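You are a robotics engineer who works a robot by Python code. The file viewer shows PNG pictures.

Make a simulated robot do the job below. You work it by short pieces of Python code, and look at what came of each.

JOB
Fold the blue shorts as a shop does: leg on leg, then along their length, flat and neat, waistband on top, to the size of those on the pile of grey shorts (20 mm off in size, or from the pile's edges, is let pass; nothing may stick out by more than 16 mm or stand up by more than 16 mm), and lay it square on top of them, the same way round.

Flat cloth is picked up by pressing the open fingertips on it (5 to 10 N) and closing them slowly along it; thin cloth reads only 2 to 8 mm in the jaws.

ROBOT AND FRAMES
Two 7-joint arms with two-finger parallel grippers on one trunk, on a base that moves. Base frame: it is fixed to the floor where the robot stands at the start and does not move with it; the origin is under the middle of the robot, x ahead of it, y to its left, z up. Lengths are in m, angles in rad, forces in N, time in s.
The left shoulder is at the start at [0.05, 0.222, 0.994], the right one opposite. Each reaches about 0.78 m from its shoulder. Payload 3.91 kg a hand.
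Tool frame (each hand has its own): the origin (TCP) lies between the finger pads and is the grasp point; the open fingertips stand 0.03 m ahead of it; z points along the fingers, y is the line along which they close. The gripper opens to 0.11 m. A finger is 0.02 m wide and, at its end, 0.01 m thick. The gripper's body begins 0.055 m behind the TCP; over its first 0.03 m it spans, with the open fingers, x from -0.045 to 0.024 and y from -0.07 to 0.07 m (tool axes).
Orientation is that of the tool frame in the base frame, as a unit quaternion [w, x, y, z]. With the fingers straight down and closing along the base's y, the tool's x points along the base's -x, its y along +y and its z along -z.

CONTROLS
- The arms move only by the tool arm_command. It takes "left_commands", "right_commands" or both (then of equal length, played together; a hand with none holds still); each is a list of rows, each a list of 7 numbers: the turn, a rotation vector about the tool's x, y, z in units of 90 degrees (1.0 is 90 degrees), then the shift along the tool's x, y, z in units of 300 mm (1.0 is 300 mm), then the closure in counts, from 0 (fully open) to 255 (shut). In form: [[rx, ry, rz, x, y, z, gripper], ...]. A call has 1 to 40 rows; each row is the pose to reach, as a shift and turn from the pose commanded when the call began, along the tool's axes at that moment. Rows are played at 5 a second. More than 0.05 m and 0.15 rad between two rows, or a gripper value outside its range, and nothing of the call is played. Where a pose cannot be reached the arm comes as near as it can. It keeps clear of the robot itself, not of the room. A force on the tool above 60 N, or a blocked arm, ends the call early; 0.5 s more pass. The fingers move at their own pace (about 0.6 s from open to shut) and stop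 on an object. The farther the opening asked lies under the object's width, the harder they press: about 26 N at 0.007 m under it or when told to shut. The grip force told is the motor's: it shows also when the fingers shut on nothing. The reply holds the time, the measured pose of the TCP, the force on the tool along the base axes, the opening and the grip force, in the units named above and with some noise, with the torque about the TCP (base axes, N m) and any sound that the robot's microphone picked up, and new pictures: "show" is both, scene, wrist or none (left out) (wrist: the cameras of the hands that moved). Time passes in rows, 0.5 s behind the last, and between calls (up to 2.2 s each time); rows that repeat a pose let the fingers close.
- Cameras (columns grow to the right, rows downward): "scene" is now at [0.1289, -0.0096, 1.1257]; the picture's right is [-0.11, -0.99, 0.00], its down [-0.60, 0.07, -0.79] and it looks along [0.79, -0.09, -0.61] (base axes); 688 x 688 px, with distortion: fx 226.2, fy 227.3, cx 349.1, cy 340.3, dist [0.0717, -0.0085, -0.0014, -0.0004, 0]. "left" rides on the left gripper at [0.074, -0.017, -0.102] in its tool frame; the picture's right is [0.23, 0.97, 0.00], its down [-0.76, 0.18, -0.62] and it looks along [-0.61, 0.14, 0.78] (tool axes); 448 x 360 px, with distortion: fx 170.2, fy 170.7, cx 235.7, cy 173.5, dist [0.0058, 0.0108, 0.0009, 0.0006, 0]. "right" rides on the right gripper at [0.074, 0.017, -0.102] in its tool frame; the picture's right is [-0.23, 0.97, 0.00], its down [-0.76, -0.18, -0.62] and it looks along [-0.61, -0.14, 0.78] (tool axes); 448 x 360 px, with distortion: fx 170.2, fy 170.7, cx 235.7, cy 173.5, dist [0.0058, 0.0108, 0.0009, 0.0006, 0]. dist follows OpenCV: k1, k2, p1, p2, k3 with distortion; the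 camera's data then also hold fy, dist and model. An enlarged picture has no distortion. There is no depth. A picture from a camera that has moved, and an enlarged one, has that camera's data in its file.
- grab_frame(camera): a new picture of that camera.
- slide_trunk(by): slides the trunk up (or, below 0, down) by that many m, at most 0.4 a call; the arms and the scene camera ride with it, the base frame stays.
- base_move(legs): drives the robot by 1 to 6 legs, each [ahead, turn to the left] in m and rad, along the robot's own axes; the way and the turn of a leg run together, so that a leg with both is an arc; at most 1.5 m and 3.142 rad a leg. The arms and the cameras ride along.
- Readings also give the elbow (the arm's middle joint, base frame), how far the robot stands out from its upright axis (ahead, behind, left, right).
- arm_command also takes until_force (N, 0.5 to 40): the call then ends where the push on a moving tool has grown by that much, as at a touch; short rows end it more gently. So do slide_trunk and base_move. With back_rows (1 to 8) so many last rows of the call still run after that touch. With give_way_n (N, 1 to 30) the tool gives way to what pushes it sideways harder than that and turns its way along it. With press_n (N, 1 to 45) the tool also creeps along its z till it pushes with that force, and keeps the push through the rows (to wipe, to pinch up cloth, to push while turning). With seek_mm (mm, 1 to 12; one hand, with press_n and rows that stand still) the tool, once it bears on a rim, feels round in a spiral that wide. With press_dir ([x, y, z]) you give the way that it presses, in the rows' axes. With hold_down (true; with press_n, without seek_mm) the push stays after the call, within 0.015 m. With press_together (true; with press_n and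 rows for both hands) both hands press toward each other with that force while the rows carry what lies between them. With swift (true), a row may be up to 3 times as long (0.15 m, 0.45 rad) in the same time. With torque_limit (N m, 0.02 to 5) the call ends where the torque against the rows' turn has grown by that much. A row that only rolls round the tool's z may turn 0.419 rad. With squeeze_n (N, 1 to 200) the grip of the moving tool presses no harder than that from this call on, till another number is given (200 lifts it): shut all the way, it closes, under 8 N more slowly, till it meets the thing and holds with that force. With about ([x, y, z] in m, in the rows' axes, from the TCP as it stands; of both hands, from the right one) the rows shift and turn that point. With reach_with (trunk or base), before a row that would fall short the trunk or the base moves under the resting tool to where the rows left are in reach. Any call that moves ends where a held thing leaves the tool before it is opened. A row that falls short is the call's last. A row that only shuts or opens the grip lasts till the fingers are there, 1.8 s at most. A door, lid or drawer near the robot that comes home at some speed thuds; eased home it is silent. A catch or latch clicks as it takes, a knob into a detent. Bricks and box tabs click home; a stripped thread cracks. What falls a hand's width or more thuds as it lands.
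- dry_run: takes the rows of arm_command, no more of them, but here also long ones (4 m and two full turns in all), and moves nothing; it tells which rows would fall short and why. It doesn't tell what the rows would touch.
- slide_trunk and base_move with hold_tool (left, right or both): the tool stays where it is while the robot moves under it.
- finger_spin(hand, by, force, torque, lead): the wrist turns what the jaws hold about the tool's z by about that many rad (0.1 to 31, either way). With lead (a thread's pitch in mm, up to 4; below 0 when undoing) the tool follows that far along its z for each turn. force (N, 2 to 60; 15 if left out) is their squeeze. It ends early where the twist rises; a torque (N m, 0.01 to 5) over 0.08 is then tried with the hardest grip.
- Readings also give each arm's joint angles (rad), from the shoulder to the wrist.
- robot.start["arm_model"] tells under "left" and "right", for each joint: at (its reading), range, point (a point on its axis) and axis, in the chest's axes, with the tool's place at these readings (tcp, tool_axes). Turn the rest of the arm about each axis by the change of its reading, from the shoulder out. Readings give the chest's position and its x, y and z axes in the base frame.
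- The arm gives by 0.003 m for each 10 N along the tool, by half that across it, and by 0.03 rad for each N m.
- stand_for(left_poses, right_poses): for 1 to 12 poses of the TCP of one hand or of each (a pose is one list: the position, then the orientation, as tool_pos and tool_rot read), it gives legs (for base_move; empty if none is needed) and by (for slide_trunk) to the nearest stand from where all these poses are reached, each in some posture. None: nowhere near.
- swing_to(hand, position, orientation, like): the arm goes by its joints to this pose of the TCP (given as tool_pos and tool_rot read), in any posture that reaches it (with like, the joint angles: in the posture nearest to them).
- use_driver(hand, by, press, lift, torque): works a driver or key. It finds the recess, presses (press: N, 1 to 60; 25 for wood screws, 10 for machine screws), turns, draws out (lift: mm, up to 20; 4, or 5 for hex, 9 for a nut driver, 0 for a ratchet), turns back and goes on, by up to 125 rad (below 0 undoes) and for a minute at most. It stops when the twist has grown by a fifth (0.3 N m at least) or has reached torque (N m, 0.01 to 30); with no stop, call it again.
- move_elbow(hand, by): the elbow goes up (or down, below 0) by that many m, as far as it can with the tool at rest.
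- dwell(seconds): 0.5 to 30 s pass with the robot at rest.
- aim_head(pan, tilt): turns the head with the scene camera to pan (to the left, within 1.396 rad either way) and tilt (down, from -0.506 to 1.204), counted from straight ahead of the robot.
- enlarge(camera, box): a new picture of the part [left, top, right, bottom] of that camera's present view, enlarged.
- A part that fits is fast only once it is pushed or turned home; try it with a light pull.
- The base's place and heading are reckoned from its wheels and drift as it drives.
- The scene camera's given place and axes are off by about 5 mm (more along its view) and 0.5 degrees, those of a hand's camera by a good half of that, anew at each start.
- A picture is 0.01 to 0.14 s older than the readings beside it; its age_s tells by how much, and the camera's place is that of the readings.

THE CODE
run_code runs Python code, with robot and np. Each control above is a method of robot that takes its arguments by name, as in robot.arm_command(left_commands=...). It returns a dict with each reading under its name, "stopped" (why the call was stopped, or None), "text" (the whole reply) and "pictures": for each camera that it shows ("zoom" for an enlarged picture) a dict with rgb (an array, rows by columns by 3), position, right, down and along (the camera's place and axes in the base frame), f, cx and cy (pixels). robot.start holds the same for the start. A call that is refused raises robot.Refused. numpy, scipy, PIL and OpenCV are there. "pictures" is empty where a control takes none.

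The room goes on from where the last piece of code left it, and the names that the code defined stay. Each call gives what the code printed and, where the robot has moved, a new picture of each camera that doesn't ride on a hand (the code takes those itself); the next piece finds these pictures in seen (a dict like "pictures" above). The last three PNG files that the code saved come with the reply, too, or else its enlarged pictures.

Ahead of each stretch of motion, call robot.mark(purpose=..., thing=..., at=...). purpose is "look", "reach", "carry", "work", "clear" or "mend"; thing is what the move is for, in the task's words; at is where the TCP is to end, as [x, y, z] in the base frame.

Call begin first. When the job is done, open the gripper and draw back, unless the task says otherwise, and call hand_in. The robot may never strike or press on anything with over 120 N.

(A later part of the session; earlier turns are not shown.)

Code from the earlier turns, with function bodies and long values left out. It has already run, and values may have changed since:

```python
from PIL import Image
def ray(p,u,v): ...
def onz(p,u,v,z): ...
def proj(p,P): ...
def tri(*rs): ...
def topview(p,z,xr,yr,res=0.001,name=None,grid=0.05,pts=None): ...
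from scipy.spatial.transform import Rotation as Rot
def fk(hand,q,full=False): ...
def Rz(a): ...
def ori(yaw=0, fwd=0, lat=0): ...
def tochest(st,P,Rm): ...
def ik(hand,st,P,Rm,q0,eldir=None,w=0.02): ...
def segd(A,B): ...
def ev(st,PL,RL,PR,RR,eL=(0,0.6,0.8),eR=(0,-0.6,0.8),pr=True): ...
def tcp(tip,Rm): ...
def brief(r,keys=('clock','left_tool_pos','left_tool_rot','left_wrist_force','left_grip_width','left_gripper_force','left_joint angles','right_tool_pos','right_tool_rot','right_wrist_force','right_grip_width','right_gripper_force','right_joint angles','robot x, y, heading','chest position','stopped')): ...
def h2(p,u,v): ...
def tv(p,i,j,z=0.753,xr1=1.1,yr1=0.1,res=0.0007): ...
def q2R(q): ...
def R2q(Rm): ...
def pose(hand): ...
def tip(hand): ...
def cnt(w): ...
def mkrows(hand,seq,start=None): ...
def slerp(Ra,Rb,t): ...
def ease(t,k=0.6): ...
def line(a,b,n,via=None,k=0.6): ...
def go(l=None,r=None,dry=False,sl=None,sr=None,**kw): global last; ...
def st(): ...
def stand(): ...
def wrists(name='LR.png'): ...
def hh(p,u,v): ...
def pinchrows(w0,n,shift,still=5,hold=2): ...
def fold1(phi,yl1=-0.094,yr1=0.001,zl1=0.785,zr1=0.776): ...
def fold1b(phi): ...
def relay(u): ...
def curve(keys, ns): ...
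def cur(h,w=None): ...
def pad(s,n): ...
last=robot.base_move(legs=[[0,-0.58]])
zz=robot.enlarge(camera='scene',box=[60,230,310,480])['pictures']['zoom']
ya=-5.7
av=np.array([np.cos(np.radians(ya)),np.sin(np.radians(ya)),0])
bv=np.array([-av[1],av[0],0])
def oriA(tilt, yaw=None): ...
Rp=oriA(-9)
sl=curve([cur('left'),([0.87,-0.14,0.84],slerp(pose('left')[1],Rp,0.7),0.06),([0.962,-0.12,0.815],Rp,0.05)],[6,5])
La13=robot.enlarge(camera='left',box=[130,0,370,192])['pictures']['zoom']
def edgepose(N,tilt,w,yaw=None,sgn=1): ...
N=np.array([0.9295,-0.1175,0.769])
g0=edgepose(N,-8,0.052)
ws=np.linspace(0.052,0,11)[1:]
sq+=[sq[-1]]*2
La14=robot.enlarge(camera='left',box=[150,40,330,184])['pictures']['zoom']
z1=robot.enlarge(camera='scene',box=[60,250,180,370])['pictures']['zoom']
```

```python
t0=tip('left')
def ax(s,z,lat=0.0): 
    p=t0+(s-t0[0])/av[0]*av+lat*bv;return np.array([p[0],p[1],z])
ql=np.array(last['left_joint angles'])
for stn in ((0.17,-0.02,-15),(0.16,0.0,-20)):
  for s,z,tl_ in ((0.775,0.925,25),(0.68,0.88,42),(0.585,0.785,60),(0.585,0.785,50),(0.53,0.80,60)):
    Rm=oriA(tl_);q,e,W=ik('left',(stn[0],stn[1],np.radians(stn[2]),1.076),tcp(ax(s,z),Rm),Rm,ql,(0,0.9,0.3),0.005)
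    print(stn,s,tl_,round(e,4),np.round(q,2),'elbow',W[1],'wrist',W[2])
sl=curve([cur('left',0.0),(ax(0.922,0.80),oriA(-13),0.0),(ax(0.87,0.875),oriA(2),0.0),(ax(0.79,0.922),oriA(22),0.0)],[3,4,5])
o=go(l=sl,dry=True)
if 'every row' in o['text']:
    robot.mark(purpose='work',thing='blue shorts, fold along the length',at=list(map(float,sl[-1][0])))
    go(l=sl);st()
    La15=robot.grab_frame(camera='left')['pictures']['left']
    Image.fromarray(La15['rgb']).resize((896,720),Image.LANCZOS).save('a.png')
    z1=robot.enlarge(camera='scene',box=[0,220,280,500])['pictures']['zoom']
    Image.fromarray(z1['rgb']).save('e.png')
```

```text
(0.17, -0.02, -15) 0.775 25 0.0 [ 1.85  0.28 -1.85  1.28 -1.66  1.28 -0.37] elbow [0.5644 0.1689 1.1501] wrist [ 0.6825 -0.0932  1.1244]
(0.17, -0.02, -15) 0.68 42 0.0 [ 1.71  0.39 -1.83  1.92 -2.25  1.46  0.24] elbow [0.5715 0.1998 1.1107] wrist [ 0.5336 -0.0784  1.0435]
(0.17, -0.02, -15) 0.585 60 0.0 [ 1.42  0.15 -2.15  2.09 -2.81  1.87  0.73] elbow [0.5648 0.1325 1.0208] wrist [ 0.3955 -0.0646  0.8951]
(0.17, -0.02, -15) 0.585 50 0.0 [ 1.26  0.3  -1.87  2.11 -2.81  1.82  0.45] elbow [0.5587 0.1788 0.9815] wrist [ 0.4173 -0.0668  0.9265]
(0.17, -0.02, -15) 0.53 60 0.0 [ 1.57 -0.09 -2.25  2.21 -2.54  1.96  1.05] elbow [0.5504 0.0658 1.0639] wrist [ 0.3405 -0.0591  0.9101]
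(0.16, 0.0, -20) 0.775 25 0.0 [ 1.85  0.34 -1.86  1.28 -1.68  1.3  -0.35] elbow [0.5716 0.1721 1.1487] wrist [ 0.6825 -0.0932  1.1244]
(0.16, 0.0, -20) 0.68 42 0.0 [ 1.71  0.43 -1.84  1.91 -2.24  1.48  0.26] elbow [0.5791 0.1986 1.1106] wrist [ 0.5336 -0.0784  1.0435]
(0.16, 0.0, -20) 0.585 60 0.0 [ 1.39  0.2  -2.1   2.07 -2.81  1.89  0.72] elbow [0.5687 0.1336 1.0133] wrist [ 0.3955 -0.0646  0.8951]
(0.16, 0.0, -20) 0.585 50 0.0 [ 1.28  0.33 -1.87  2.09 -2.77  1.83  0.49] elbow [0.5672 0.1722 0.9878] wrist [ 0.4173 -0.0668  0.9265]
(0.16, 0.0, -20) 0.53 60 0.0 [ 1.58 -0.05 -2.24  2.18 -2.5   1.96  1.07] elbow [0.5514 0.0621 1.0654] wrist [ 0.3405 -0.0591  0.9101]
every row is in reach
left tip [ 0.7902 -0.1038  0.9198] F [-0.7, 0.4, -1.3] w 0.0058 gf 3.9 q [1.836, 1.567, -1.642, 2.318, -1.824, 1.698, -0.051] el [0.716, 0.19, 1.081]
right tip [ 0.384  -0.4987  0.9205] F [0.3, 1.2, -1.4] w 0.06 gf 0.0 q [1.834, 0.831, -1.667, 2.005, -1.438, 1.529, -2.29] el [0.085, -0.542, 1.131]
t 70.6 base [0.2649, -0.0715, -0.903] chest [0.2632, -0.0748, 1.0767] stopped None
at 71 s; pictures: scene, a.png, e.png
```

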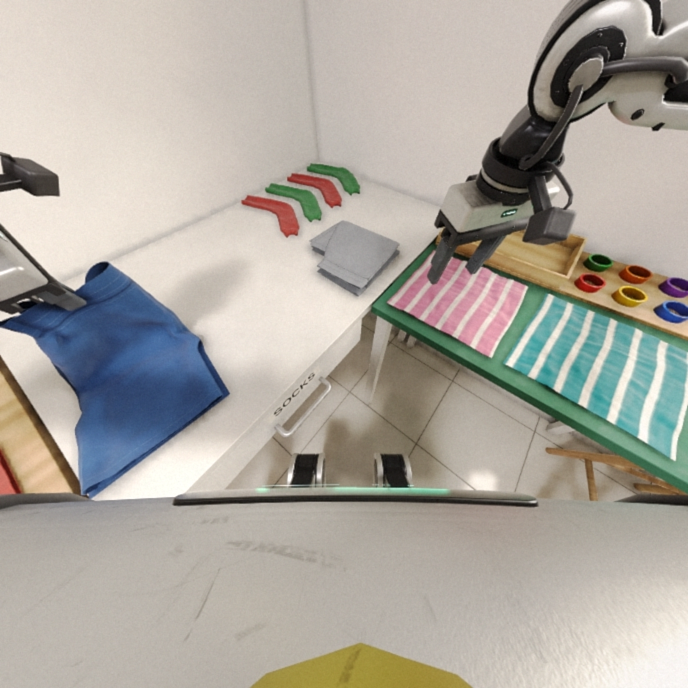

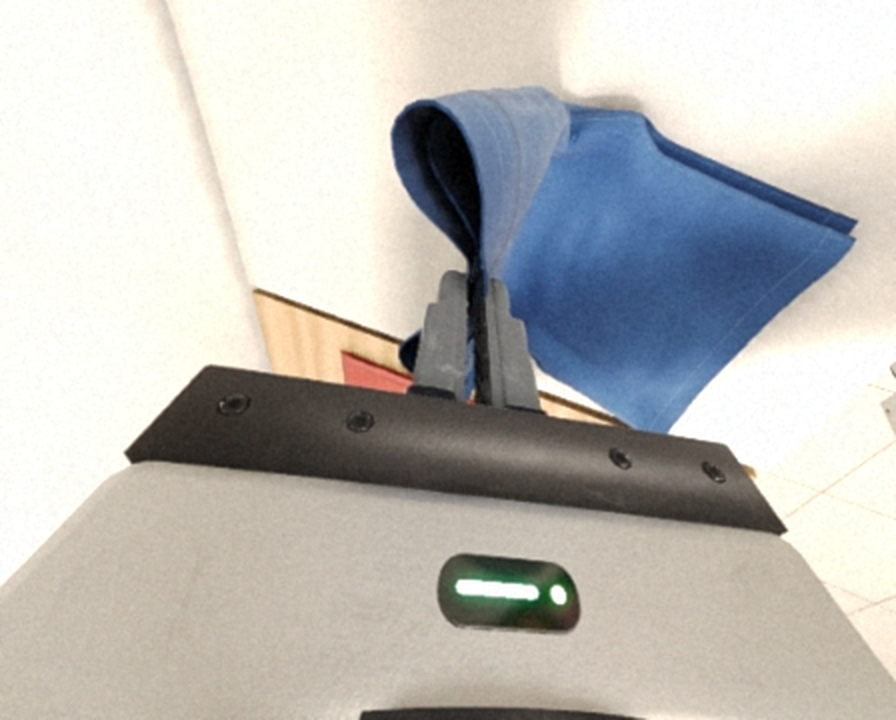

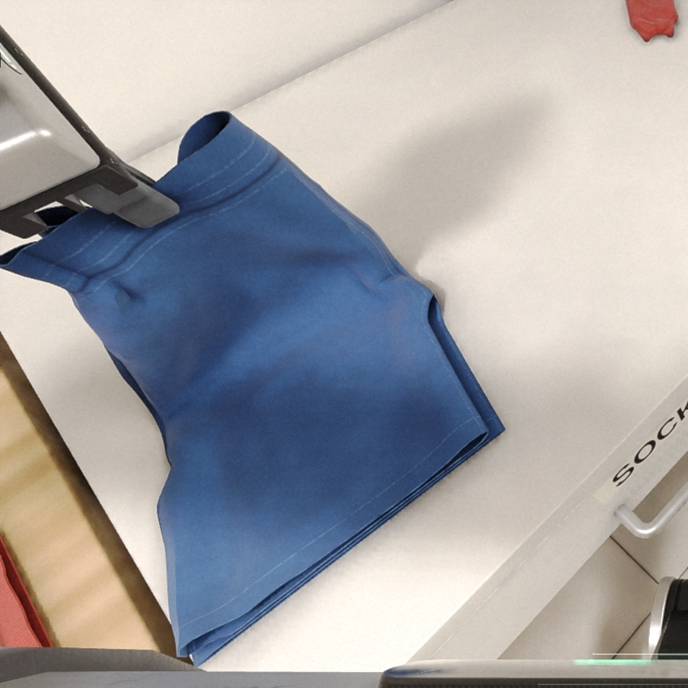

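```python
robot.mark(purpose='work',thing='blue shorts, fold along the length',at=last['left_tool_pos'])
last=robot.base_move(legs=[[-0.115,0.62]],hold_tool='left')
st()
zz=robot.enlarge(camera='scene',box=[210,150,420,360])['pictures']['zoom']
_=topview(zz,0.762,(0.50,0.90),(-0.25,0.12),res=0.0005,name='top1.png',grid=0.02)
for tl_ in (55,48,40):
    sl=curve([cur('left',0.0),(ax(0.74,0.915),oriA(27),0.0),(ax(0.685,0.868),oriA(0.5*(27+tl_)),0.0),(ax(0.635,0.815),oriA(tl_-3),0.0),(ax(0.60,0.790),oriA(tl_),0.0),(ax(0.575,0.785),oriA(tl_),0.0),(ax(0.53,0.80),oriA(tl_-5),0.0)],[3,3,3,3,2,2])
    o=go(l=sl,dry=True)
```

```text
left tip [ 0.7897 -0.1073  0.9196] F [-0.3, 0.5, -0.8] w 0.0058 gf 3.6 q [1.714, 0.255, -1.655, 1.127, -1.763, 1.403, -0.489] el [0.575, 0.157, 1.116]
right tip [ 0.512  -0.2873  0.9205] F [-0.2, 2.3, -1.8] w 0.06 gf 0.1 q [1.827, 0.827, -1.658, 2.004, -1.44, 1.538, -2.29] el [0.294, -0.496, 1.13]
t 76.8 base [0.1679, -0.011, -0.292] chest [0.1691, -0.0113, 1.0764] stopped None
every row is in reach
every row is in reach
every row is in reach
at 77 s; pictures: scene, top1.png
```

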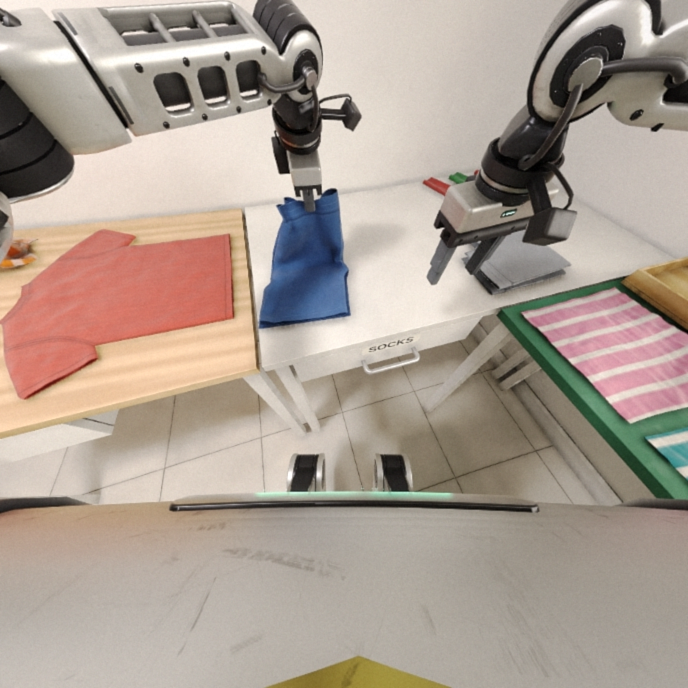

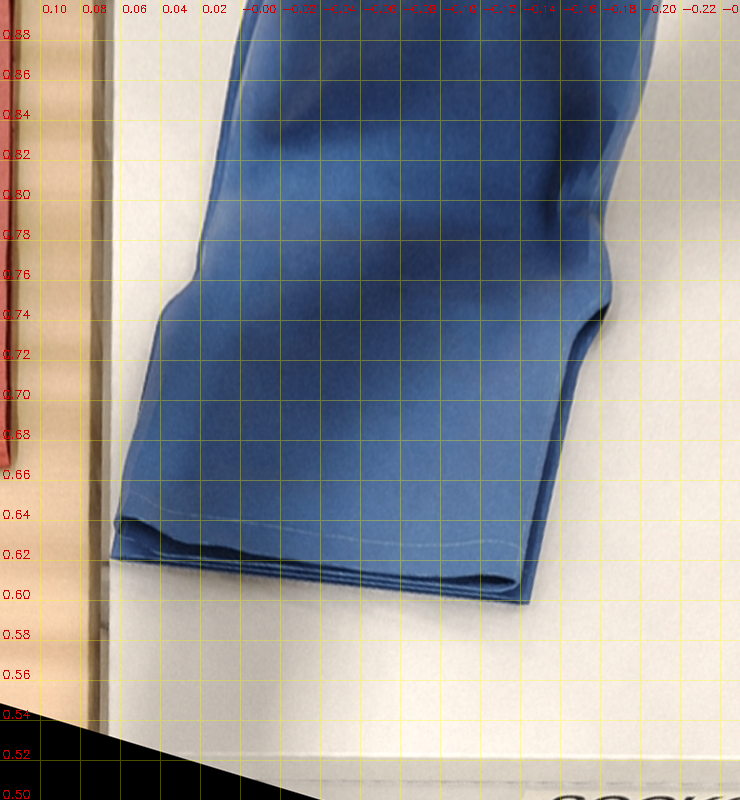

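```python
sl=curve([cur('left',0.0),(ax(0.745,0.915),oriA(28),0.0),(ax(0.692,0.872),oriA(41),0.0),(ax(0.64,0.820),oriA(52),0.0),(ax(0.606,0.792),oriA(56),0.0),(ax(0.596,0.786),oriA(56),0.0)],[4,3,3,3,2])
robot.mark(purpose='work',thing='blue shorts, fold along the length',at=list(map(float,sl[-1][0])))
go(l=sl);st()
L16=robot.grab_frame(camera='left')['pictures']['left'];R16=robot.grab_frame(camera='right')['pictures']['right']
Image.fromarray(np.hstack([L16['rgb'],R16['rgb']])).resize((1792,720),Image.LANCZOS).save('LR.png')
zz=robot.enlarge(camera='scene',box=[245,235,370,360])['pictures']['zoom']
Image.fromarray(zz['rgb']).resize((1032,1032),Image.LANCZOS).save('d.png')
_=topview(zz,0.775,(0.50,0.84),(-0.25,0.12),res=0.0005,name='top1.png',grid=0.02)
```

```text
left tip [ 0.5961 -0.0843  0.786 ] F [-1.3, -0.6, -0.9] w 0.0058 gf 3.7 q [1.548, 0.136, -2.189, 2.079, -2.649, 1.737, 0.81] el [0.572, 0.125, 1.058]
right tip [ 0.5122 -0.2872  0.9205] F [1.4, 2.3, -1.1] w 0.06 gf 0.0 q [1.827, 0.827, -1.658, 2.004, -1.44, 1.538, -2.292] el [0.294, -0.496, 1.13]
t 80.2 base [0.1679, -0.011, -0.292] chest [0.1691, -0.0111, 1.0765] stopped None
at 80 s; pictures: scene, LR.png, d.png, top1.png
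```

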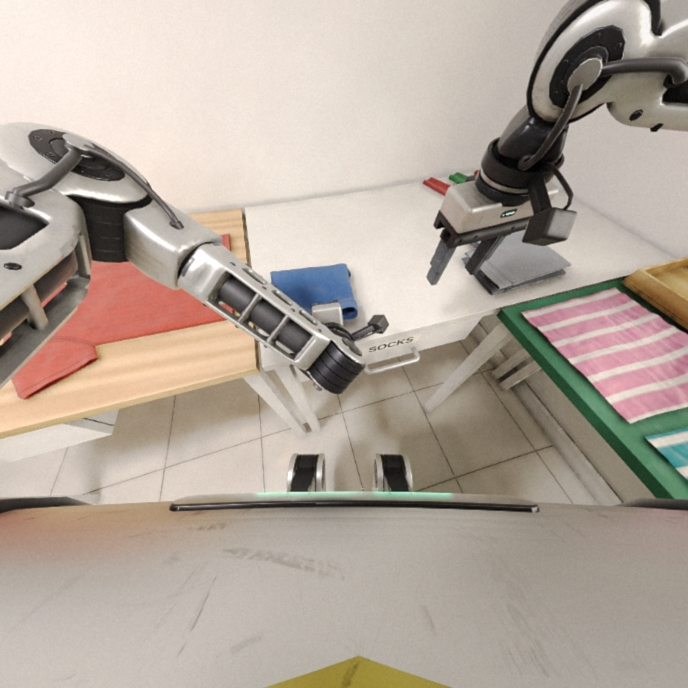

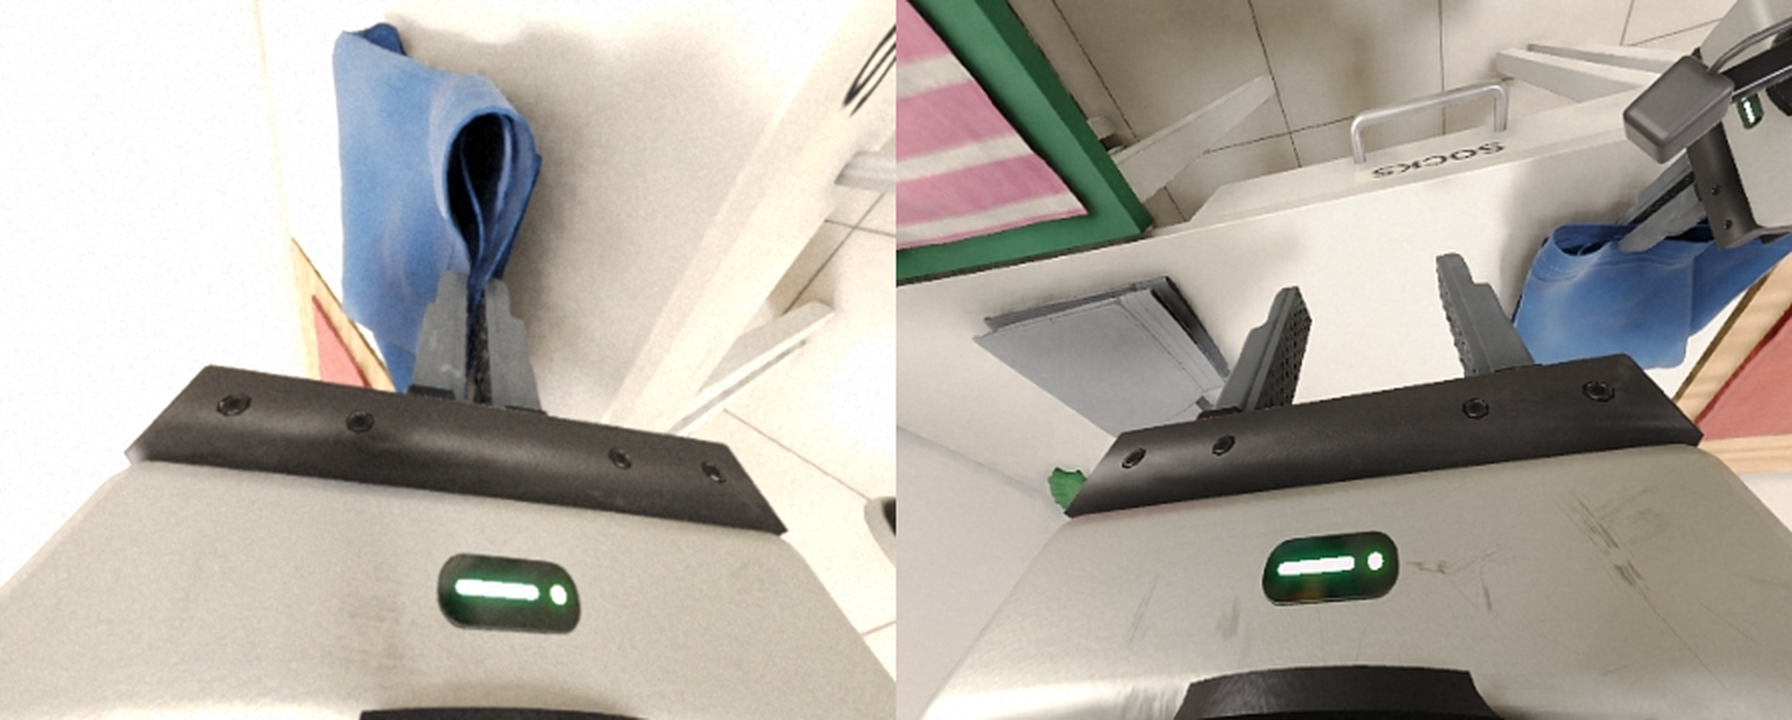

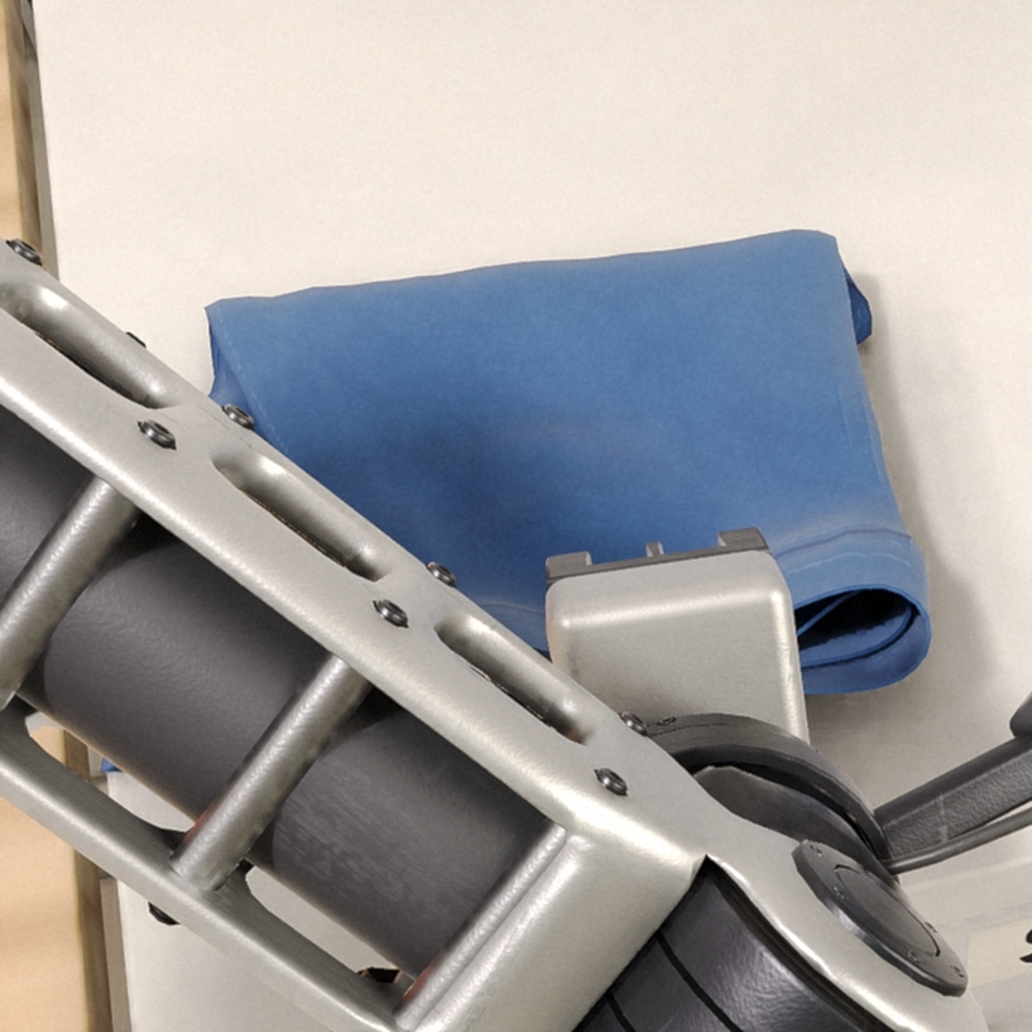

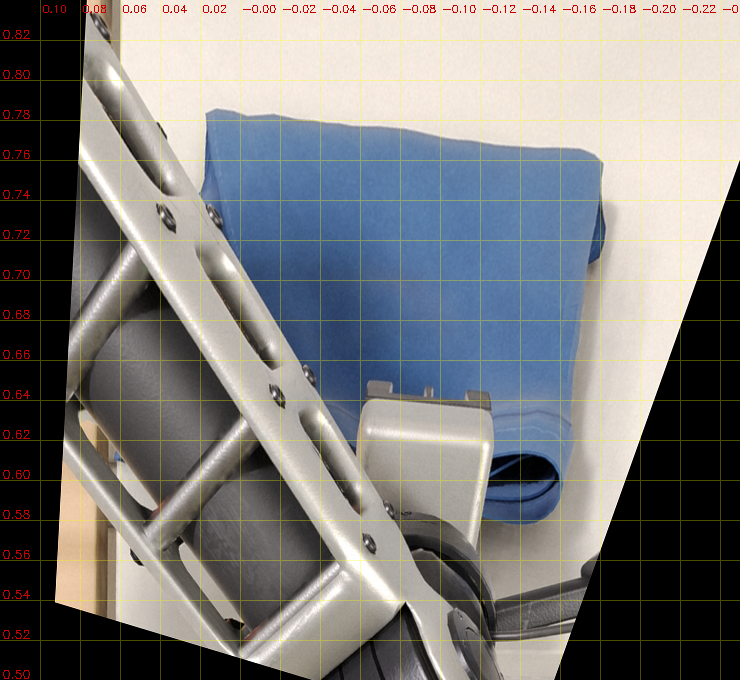

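```python
La16=robot.enlarge(camera='left',box=[140,0,330,152])['pictures']['zoom']
Ra16=robot.enlarge(camera='right',box=[298,85,448,205])['pictures']['zoom']
Image.fromarray(np.hstack([La16['rgb'],Ra16['rgb']])).resize((1792,720),Image.LANCZOS).save('c.png')
_=topview(R16,0.775,(0.50,0.84),(-0.25,0.12),res=0.0005,name='top1.png',grid=0.02)
```

```text
at 80 s; pictures: c.png, top1.png
```

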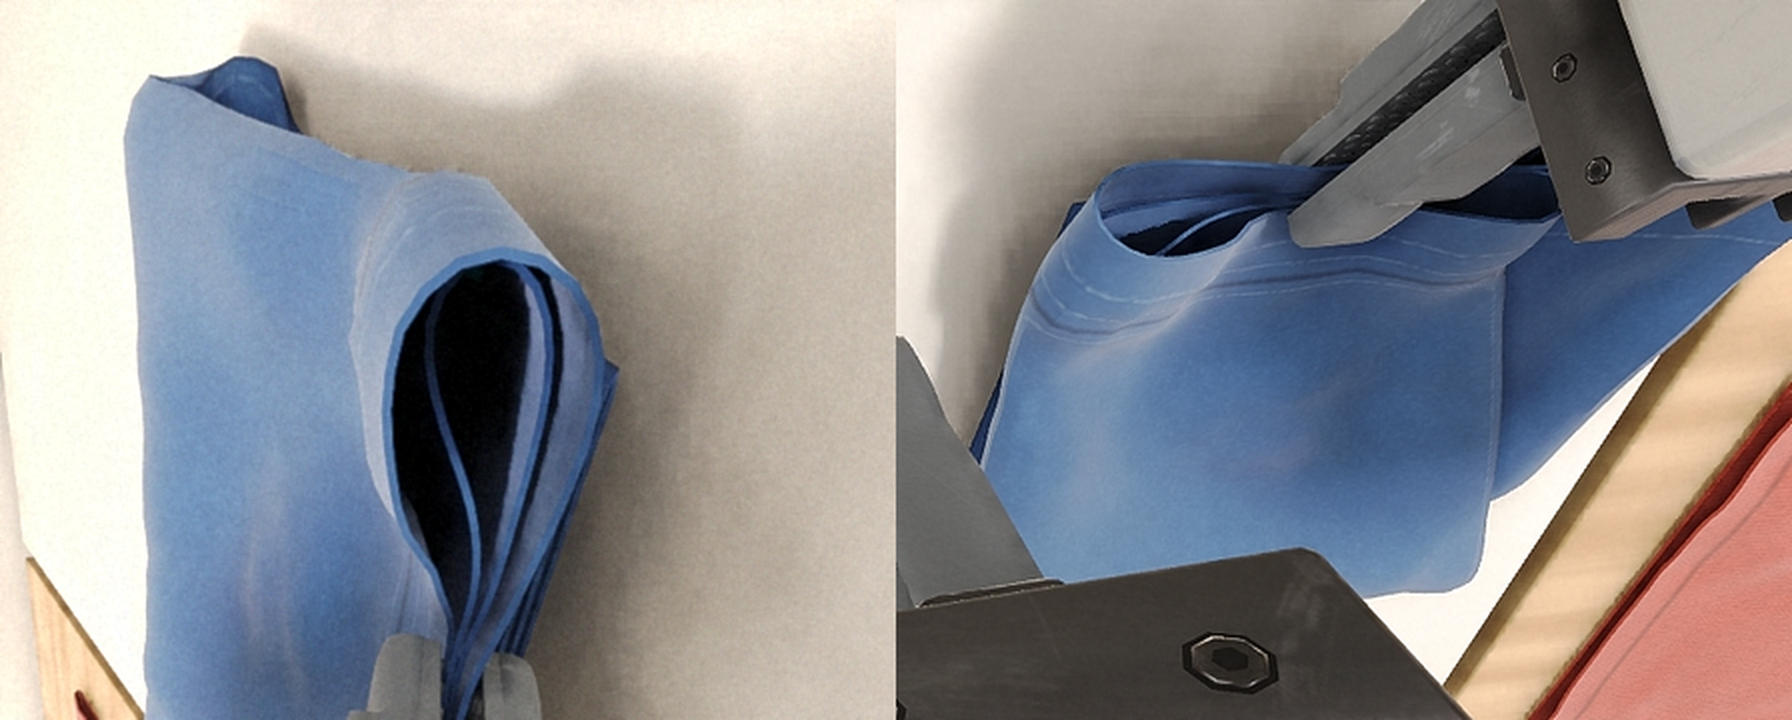

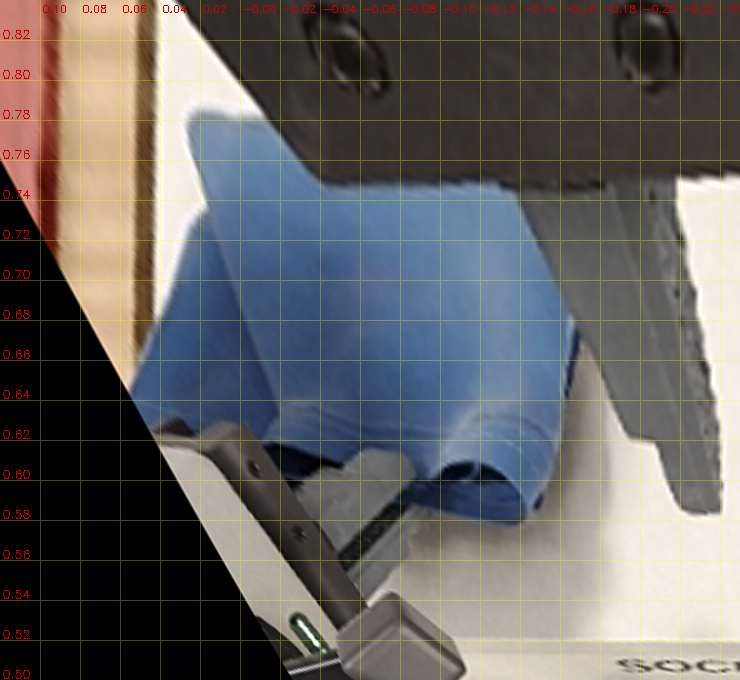

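```python
sl=curve([cur('left',0.0),(ax(0.571,0.782,0.001),oriA(58),0.0)],[4])
o=go(l=sl,dry=True)
robot.mark(purpose='work',thing='blue shorts, fold along the length',at=list(map(float,sl[-1][0])))
go(l=sl);st()
zz=robot.enlarge(camera='scene',box=[245,235,370,360])['pictures']['zoom']
_=topview(zz,0.775,(0.50,0.84),(-0.25,0.12),res=0.0005,name='top1.png',grid=0.02)
R17=robot.grab_frame(camera='right')['pictures']['right']
_=topview(R17,0.775,(0.50,0.84),(-0.25,0.12),res=0.0005,name='top2.png',grid=0.02)
```

```text
every row is in reach
left tip [ 0.5709 -0.0815  0.782 ] F [-0.3, -0.3, -1.1] w 0.0058 gf 4.1 q [1.566, 0.023, -2.267, 2.107, -2.608, 1.806, 0.949] el [0.564, 0.093, 1.063]
right tip [ 0.5123 -0.2873  0.9205] F [-0.6, 0.9, -2.5] w 0.06 gf 0.1 q [1.826, 0.827, -1.658, 2.004, -1.442, 1.536, -2.29] el [0.294, -0.496, 1.13]
t 81.7 base [0.1679, -0.011, -0.292] chest [0.1691, -0.0113, 1.0775] stopped None
at 82 s; pictures: scene, top1.png, top2.png
```

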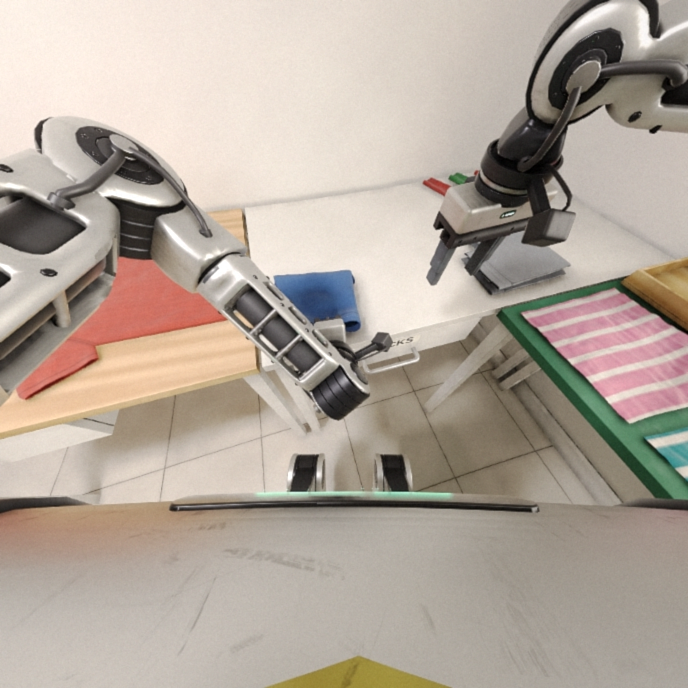

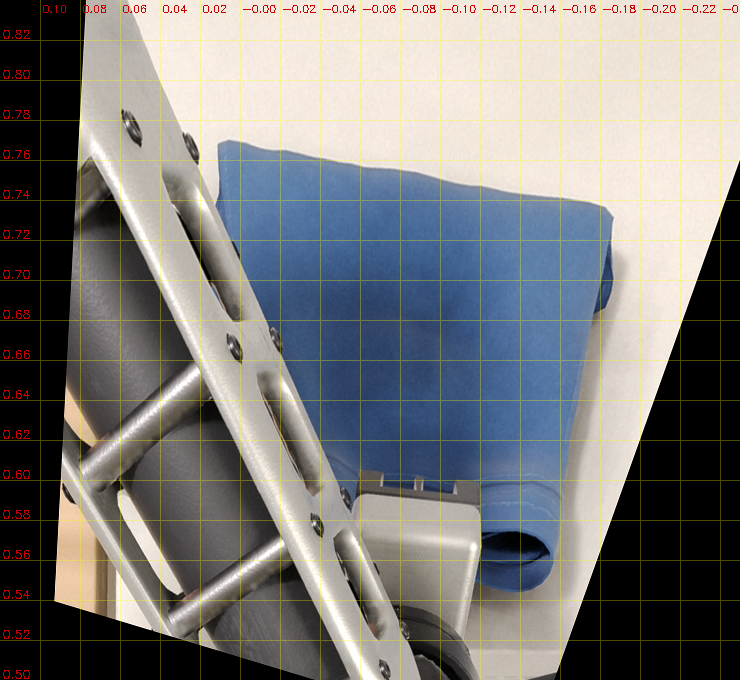

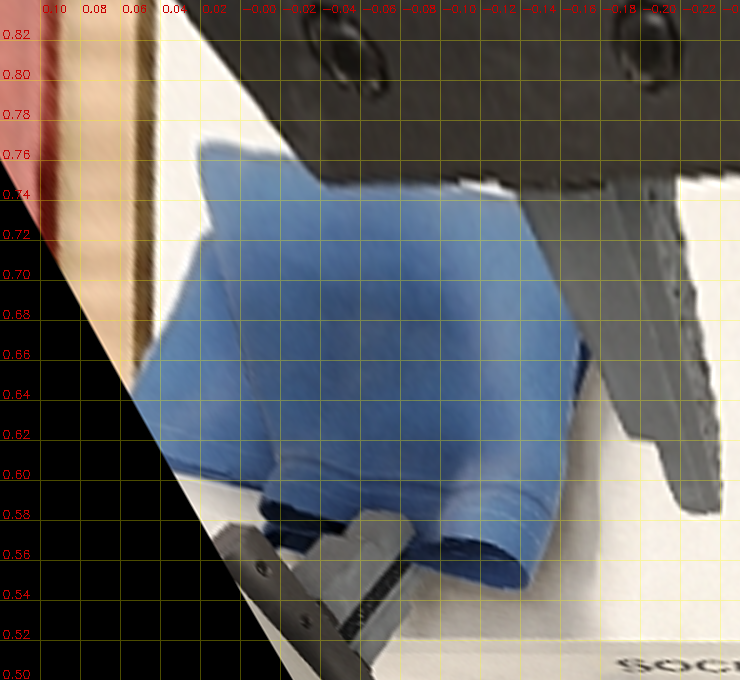

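```python
ya=-10.0;av=np.array([np.cos(np.radians(ya)),np.sin(np.radians(ya)),0]);bv=np.array([-av[1],av[0],0])
t0=tip('left')
sl=curve([cur('left',0.0),(ax(0.605,0.825),oriA(52),0.0),(ax(0.68,0.915),oriA(38),0.0),(ax(0.745,0.975),oriA(26),0.0),(ax(0.768,0.995),oriA(24),0.0)],[3,4,4,2])
o=go(l=sl,dry=True)
if 'every row' in o['text']:
    robot.mark(purpose='mend',thing='blue shorts, set the second fold to length',at=list(map(float,sl[-1][0])))
    go(l=sl);st()
    L18=robot.grab_frame(camera='left')['pictures']['left'];R18=robot.grab_frame(camera='right')['pictures']['right']
    Image.fromarray(np.hstack([L18['rgb'],R18['rgb']])).resize((1792,720),Image.LANCZOS).save('LR.png')
    zz=robot.enlarge(camera='scene',box=[230,160,410,340])['pictures']['zoom']
    Image.fromarray(zz['rgb']).save('d.png')
    _=topview(zz,0.762,(0.50,0.84),(-0.25,0.12),res=0.0005,name='top1.png',grid=0.02)
```

```text
every row is in reach
left tip [ 0.7681 -0.1157  0.9947] F [-0.9, -1.1, -1.0] w 0.0058 gf 3.7 q [1.958, 0.251, -1.801, 1.197, -1.538, 1.379, -0.515] el [0.558, 0.161, 1.182]
right tip [ 0.5122 -0.2873  0.9205] F [0.3, 1.7, -1.0] w 0.06 gf 0.0 q [1.829, 0.827, -1.656, 2.004, -1.438, 1.539, -2.292] el [0.294, -0.496, 1.129]
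t 84.8 base [0.1679, -0.011, -0.292] chest [0.1691, -0.0113, 1.0758] stopped None
at 85 s; pictures: scene, LR.png, d.png, top1.png
```

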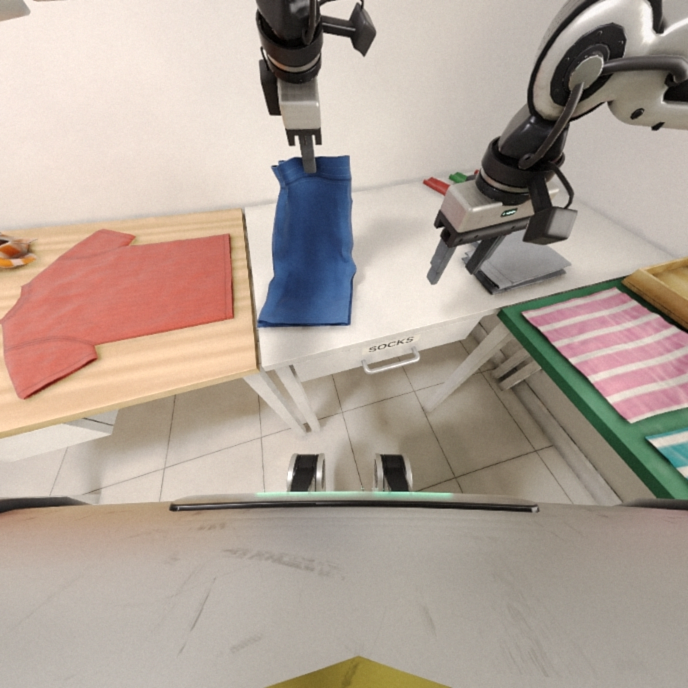

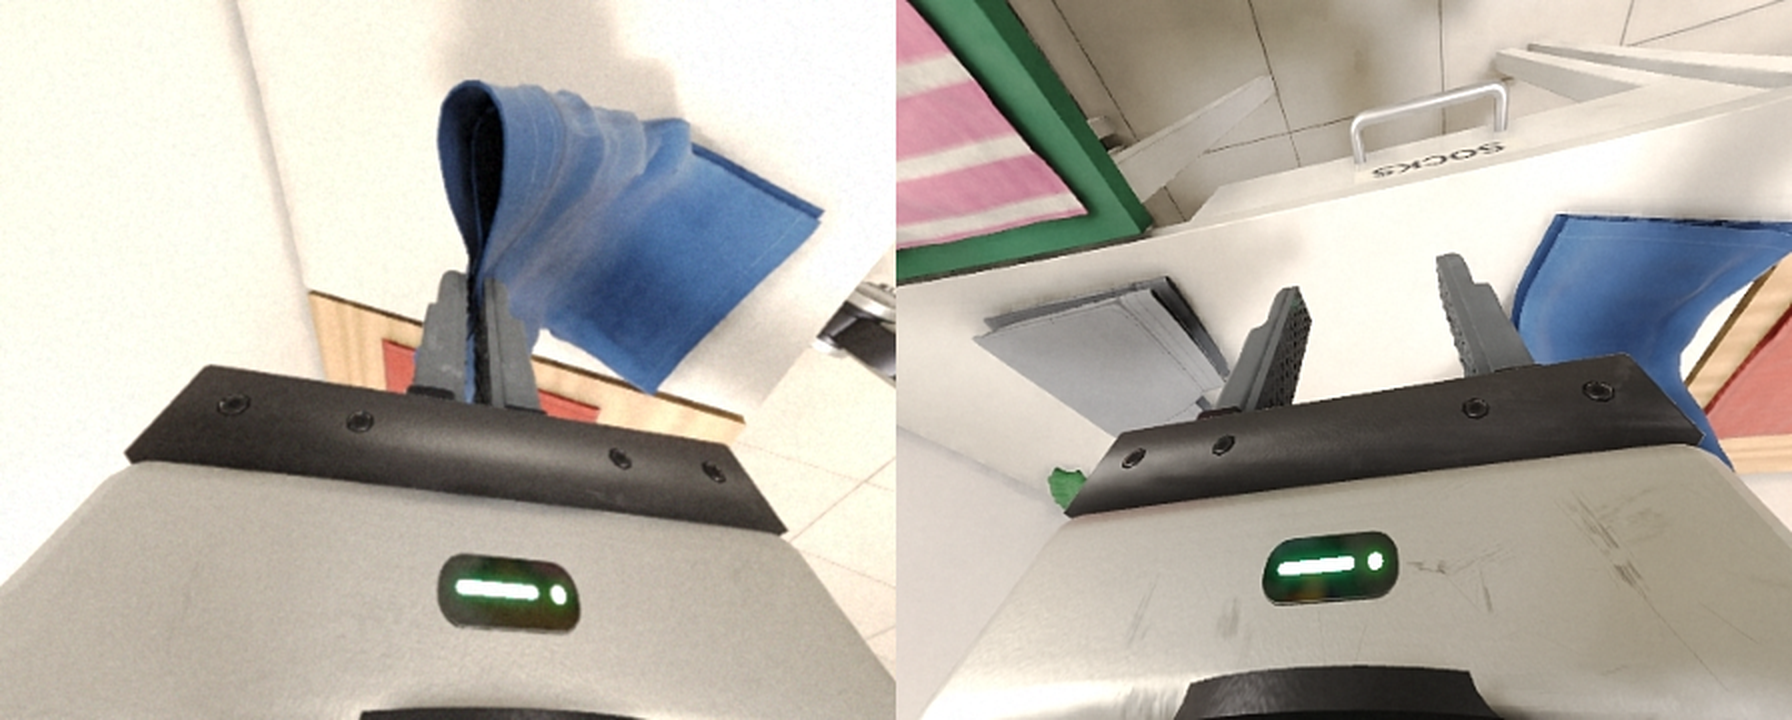

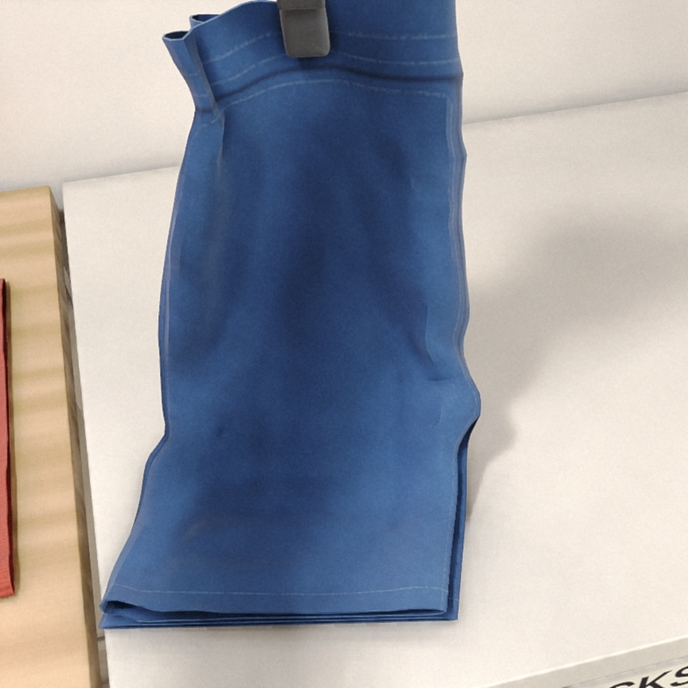

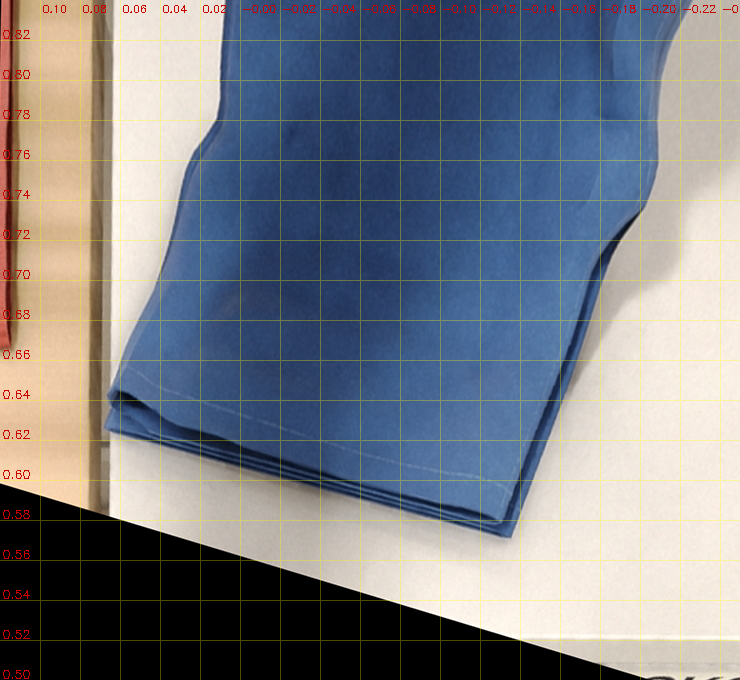

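```python
ya=-14.8;av=np.array([np.cos(np.radians(ya)),np.sin(np.radians(ya)),0]);bv=np.array([-av[1],av[0],0])
H0=np.array([0.587,-0.077,0.77])
def hx(s,h,lat=0): return H0+s*av+lat*bv+[0,0,h]
sl=curve([cur('left',0.0),(hx(0.13,0.207),oriA(29),0.0),(hx(0.06,0.158),oriA(38),0.0),(hx(0.0,0.098),oriA(47),0.0),(hx(-0.033,0.047),oriA(53),0.0),(hx(-0.045,0.014),oriA(55),0.0)],[4,4,4,3,3])
o=go(l=sl+[(tcp(hx(-0.07,0.02),oriA(50)),oriA(50),0.03)],dry=True)
if 'every row' in o['text']:
    robot.mark(purpose='mend',thing='blue shorts, set the second fold to length',at=list(map(float,sl[-1][0])))
    go(l=sl);st()
    L19=robot.grab_frame(camera='left')['pictures']['left'];R19=robot.grab_frame(camera='right')['pictures']['right']
    Image.fromarray(np.hstack([L19['rgb'],R19['rgb']])).resize((1792,720),Image.LANCZOS).save('LR.png')
    zz=robot.enlarge(camera='scene',box=[245,235,380,370])['pictures']['zoom']
    a1=topview(zz,0.775,(0.48,0.82),(-0.25,0.12),res=0.0005,grid=0.02)
    a2=topview(R19,0.775,(0.48,0.82),(-0.25,0.12),res=0.0005,grid=0.02)
    Image.fromarray(np.hstack([a1,a2])).save('top1.png')
```

```text
every row is in reach
left tip [ 0.5435 -0.0662  0.784 ] F [0.7, -0.5, -0.4] w 0.0058 gf 3.7 q [1.607, 0.084, -2.321, 2.286, -2.705, 1.758, 0.935] el [0.569, 0.111, 1.074]
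right tip [ 0.5121 -0.2873  0.9206] F [1.4, -0.6, -1.1] w 0.06 gf 0.1 q [1.827, 0.827, -1.658, 2.004, -1.438, 1.538, -2.292] el [0.294, -0.496, 1.13]
t 89.1 base [0.1679, -0.011, -0.292] chest [0.169, -0.0113, 1.0764] stopped None
at 90 s; pictures: scene, LR.png, top1.png
```

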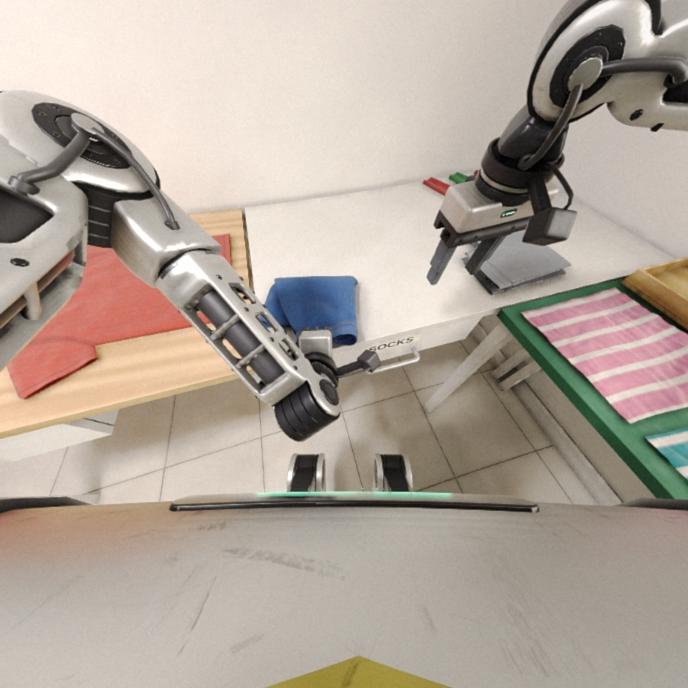

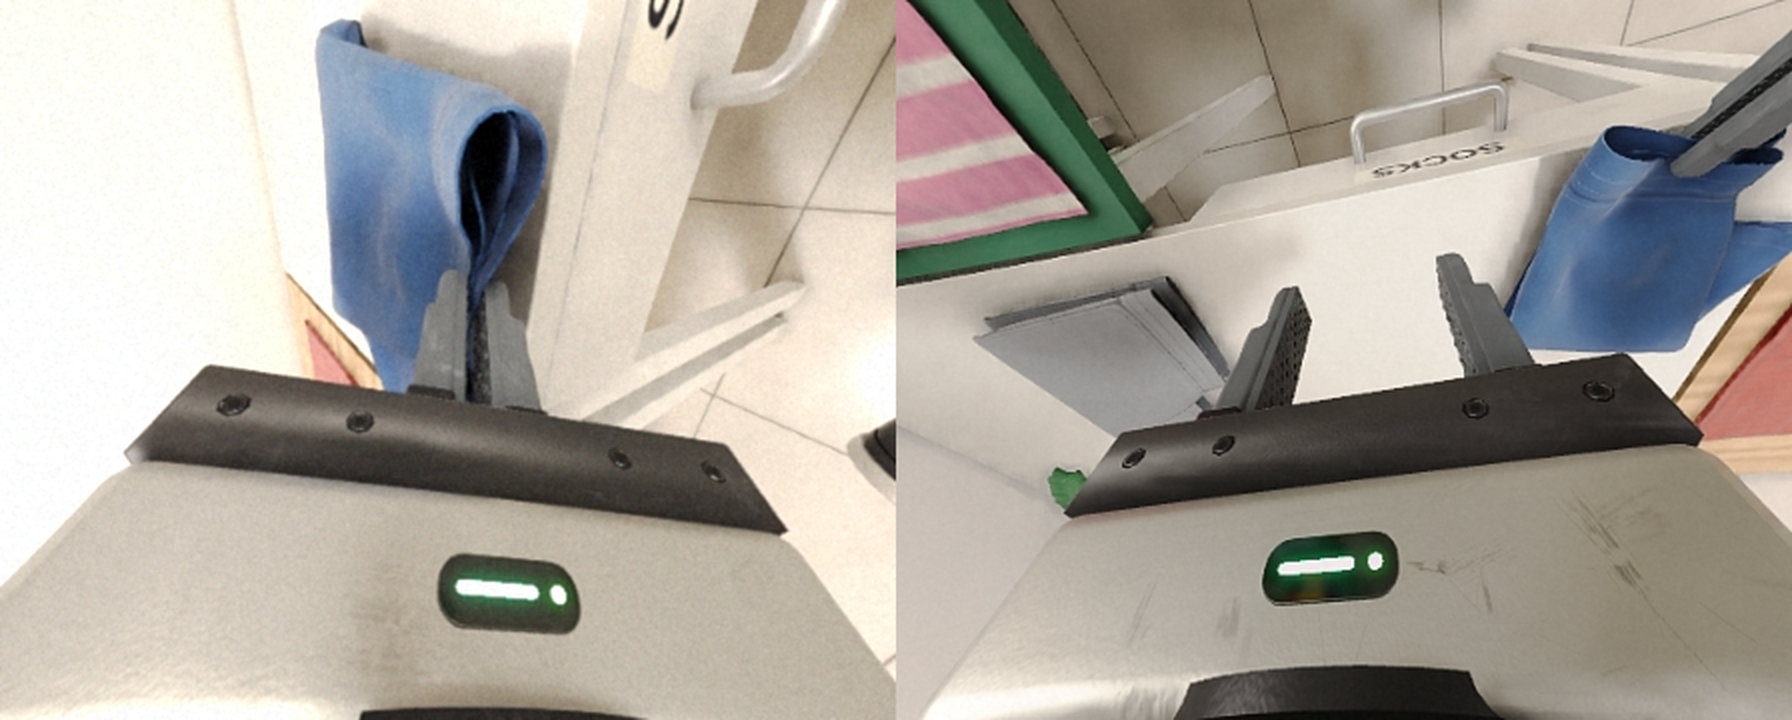

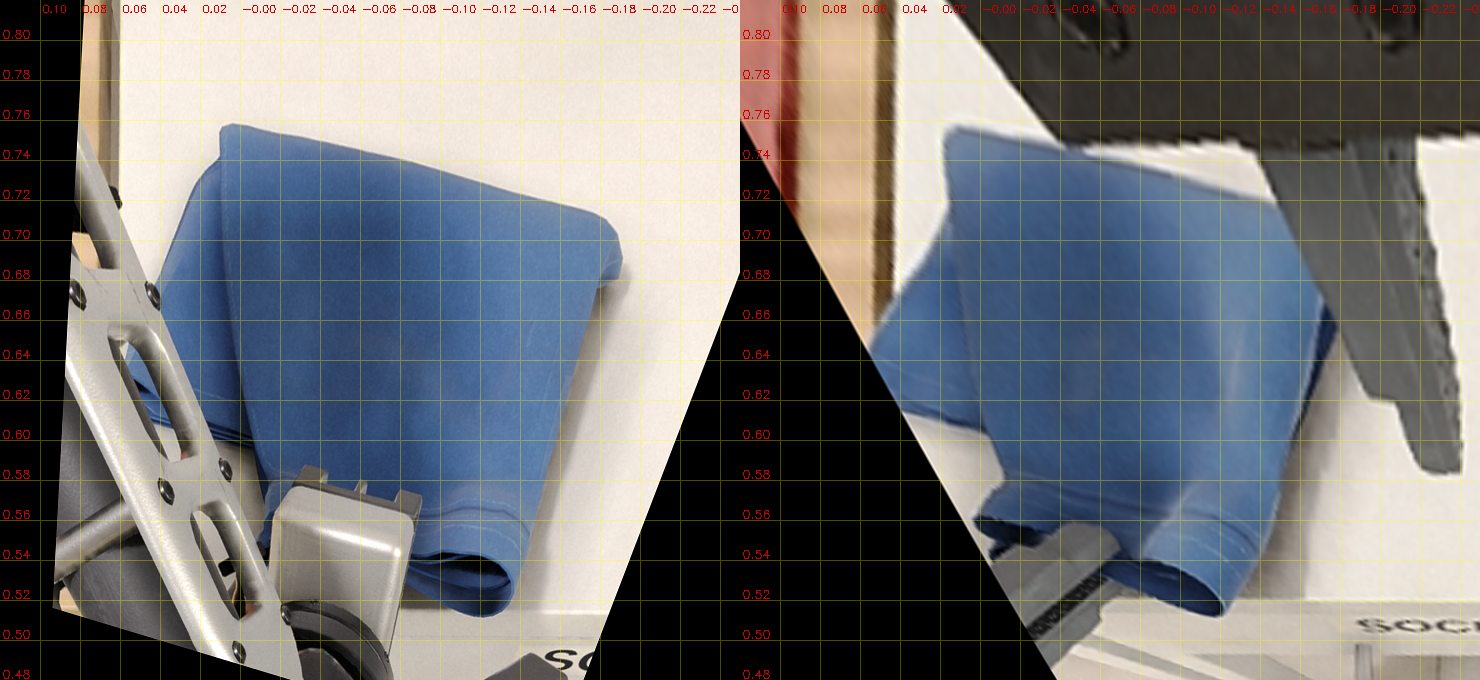

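```python
sl=curve([cur('left',0.008),(hx(-0.047,0.0145),oriA(55),0.026),(hx(-0.070,0.022),oriA(50),0.03),(hx(-0.072,0.07,0.02),oriA(36),0.04),(np.array([0.58,0.10,0.92]),oriA(10,-10),0.06)],[2,3,4,7])
o=go(l=sl,dry=True)
if 'every row' in o['text']:
    robot.mark(purpose='clear',thing='blue shorts',at=list(map(float,sl[-1][0])))
    go(l=sl);st()
    L20=robot.grab_frame(camera='left')['pictures']['left'];R20=robot.grab_frame(camera='right')['pictures']['right']
    Image.fromarray(np.hstack([L20['rgb'],R20['rgb']])).resize((1792,720),Image.LANCZOS).save('LR.png')
    zz=robot.enlarge(camera='scene',box=[245,240,375,370])['pictures']['zoom']
    Image.fromarray(zz['rgb']).resize((1032,1032),Image.LANCZOS).save('d.png')
    a1=topview(zz,0.775,(0.48,0.82),(-0.25,0.12),res=0.0005,grid=0.02)
    a2=topview(R20,0.775,(0.48,0.82),(-0.25,0.12),res=0.0005,grid=0.02)
    Image.fromarray(np.hstack([a1,a2])).save('top1.png')
```

```text
every row is in reach
left tip [0.5791 0.1005 0.9208] F [-0.2, -1.2, -0.2] w 0.0597 gf 0.1 q [2.098, 1.082, -1.916, 2.288, -1.477, 1.459, -0.284] el [0.487, 0.39, 1.15]
right tip [ 0.5121 -0.2874  0.9204] F [0.0, 1.0, -1.2] w 0.06 gf 0.1 q [1.826, 0.829, -1.658, 2.004, -1.442, 1.536, -2.29] el [0.294, -0.496, 1.13]
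t 93.2 base [0.1679, -0.011, -0.292] chest [0.169, -0.0114, 1.0773] stopped None
at 93 s; pictures: scene, LR.png, d.png, top1.png
```

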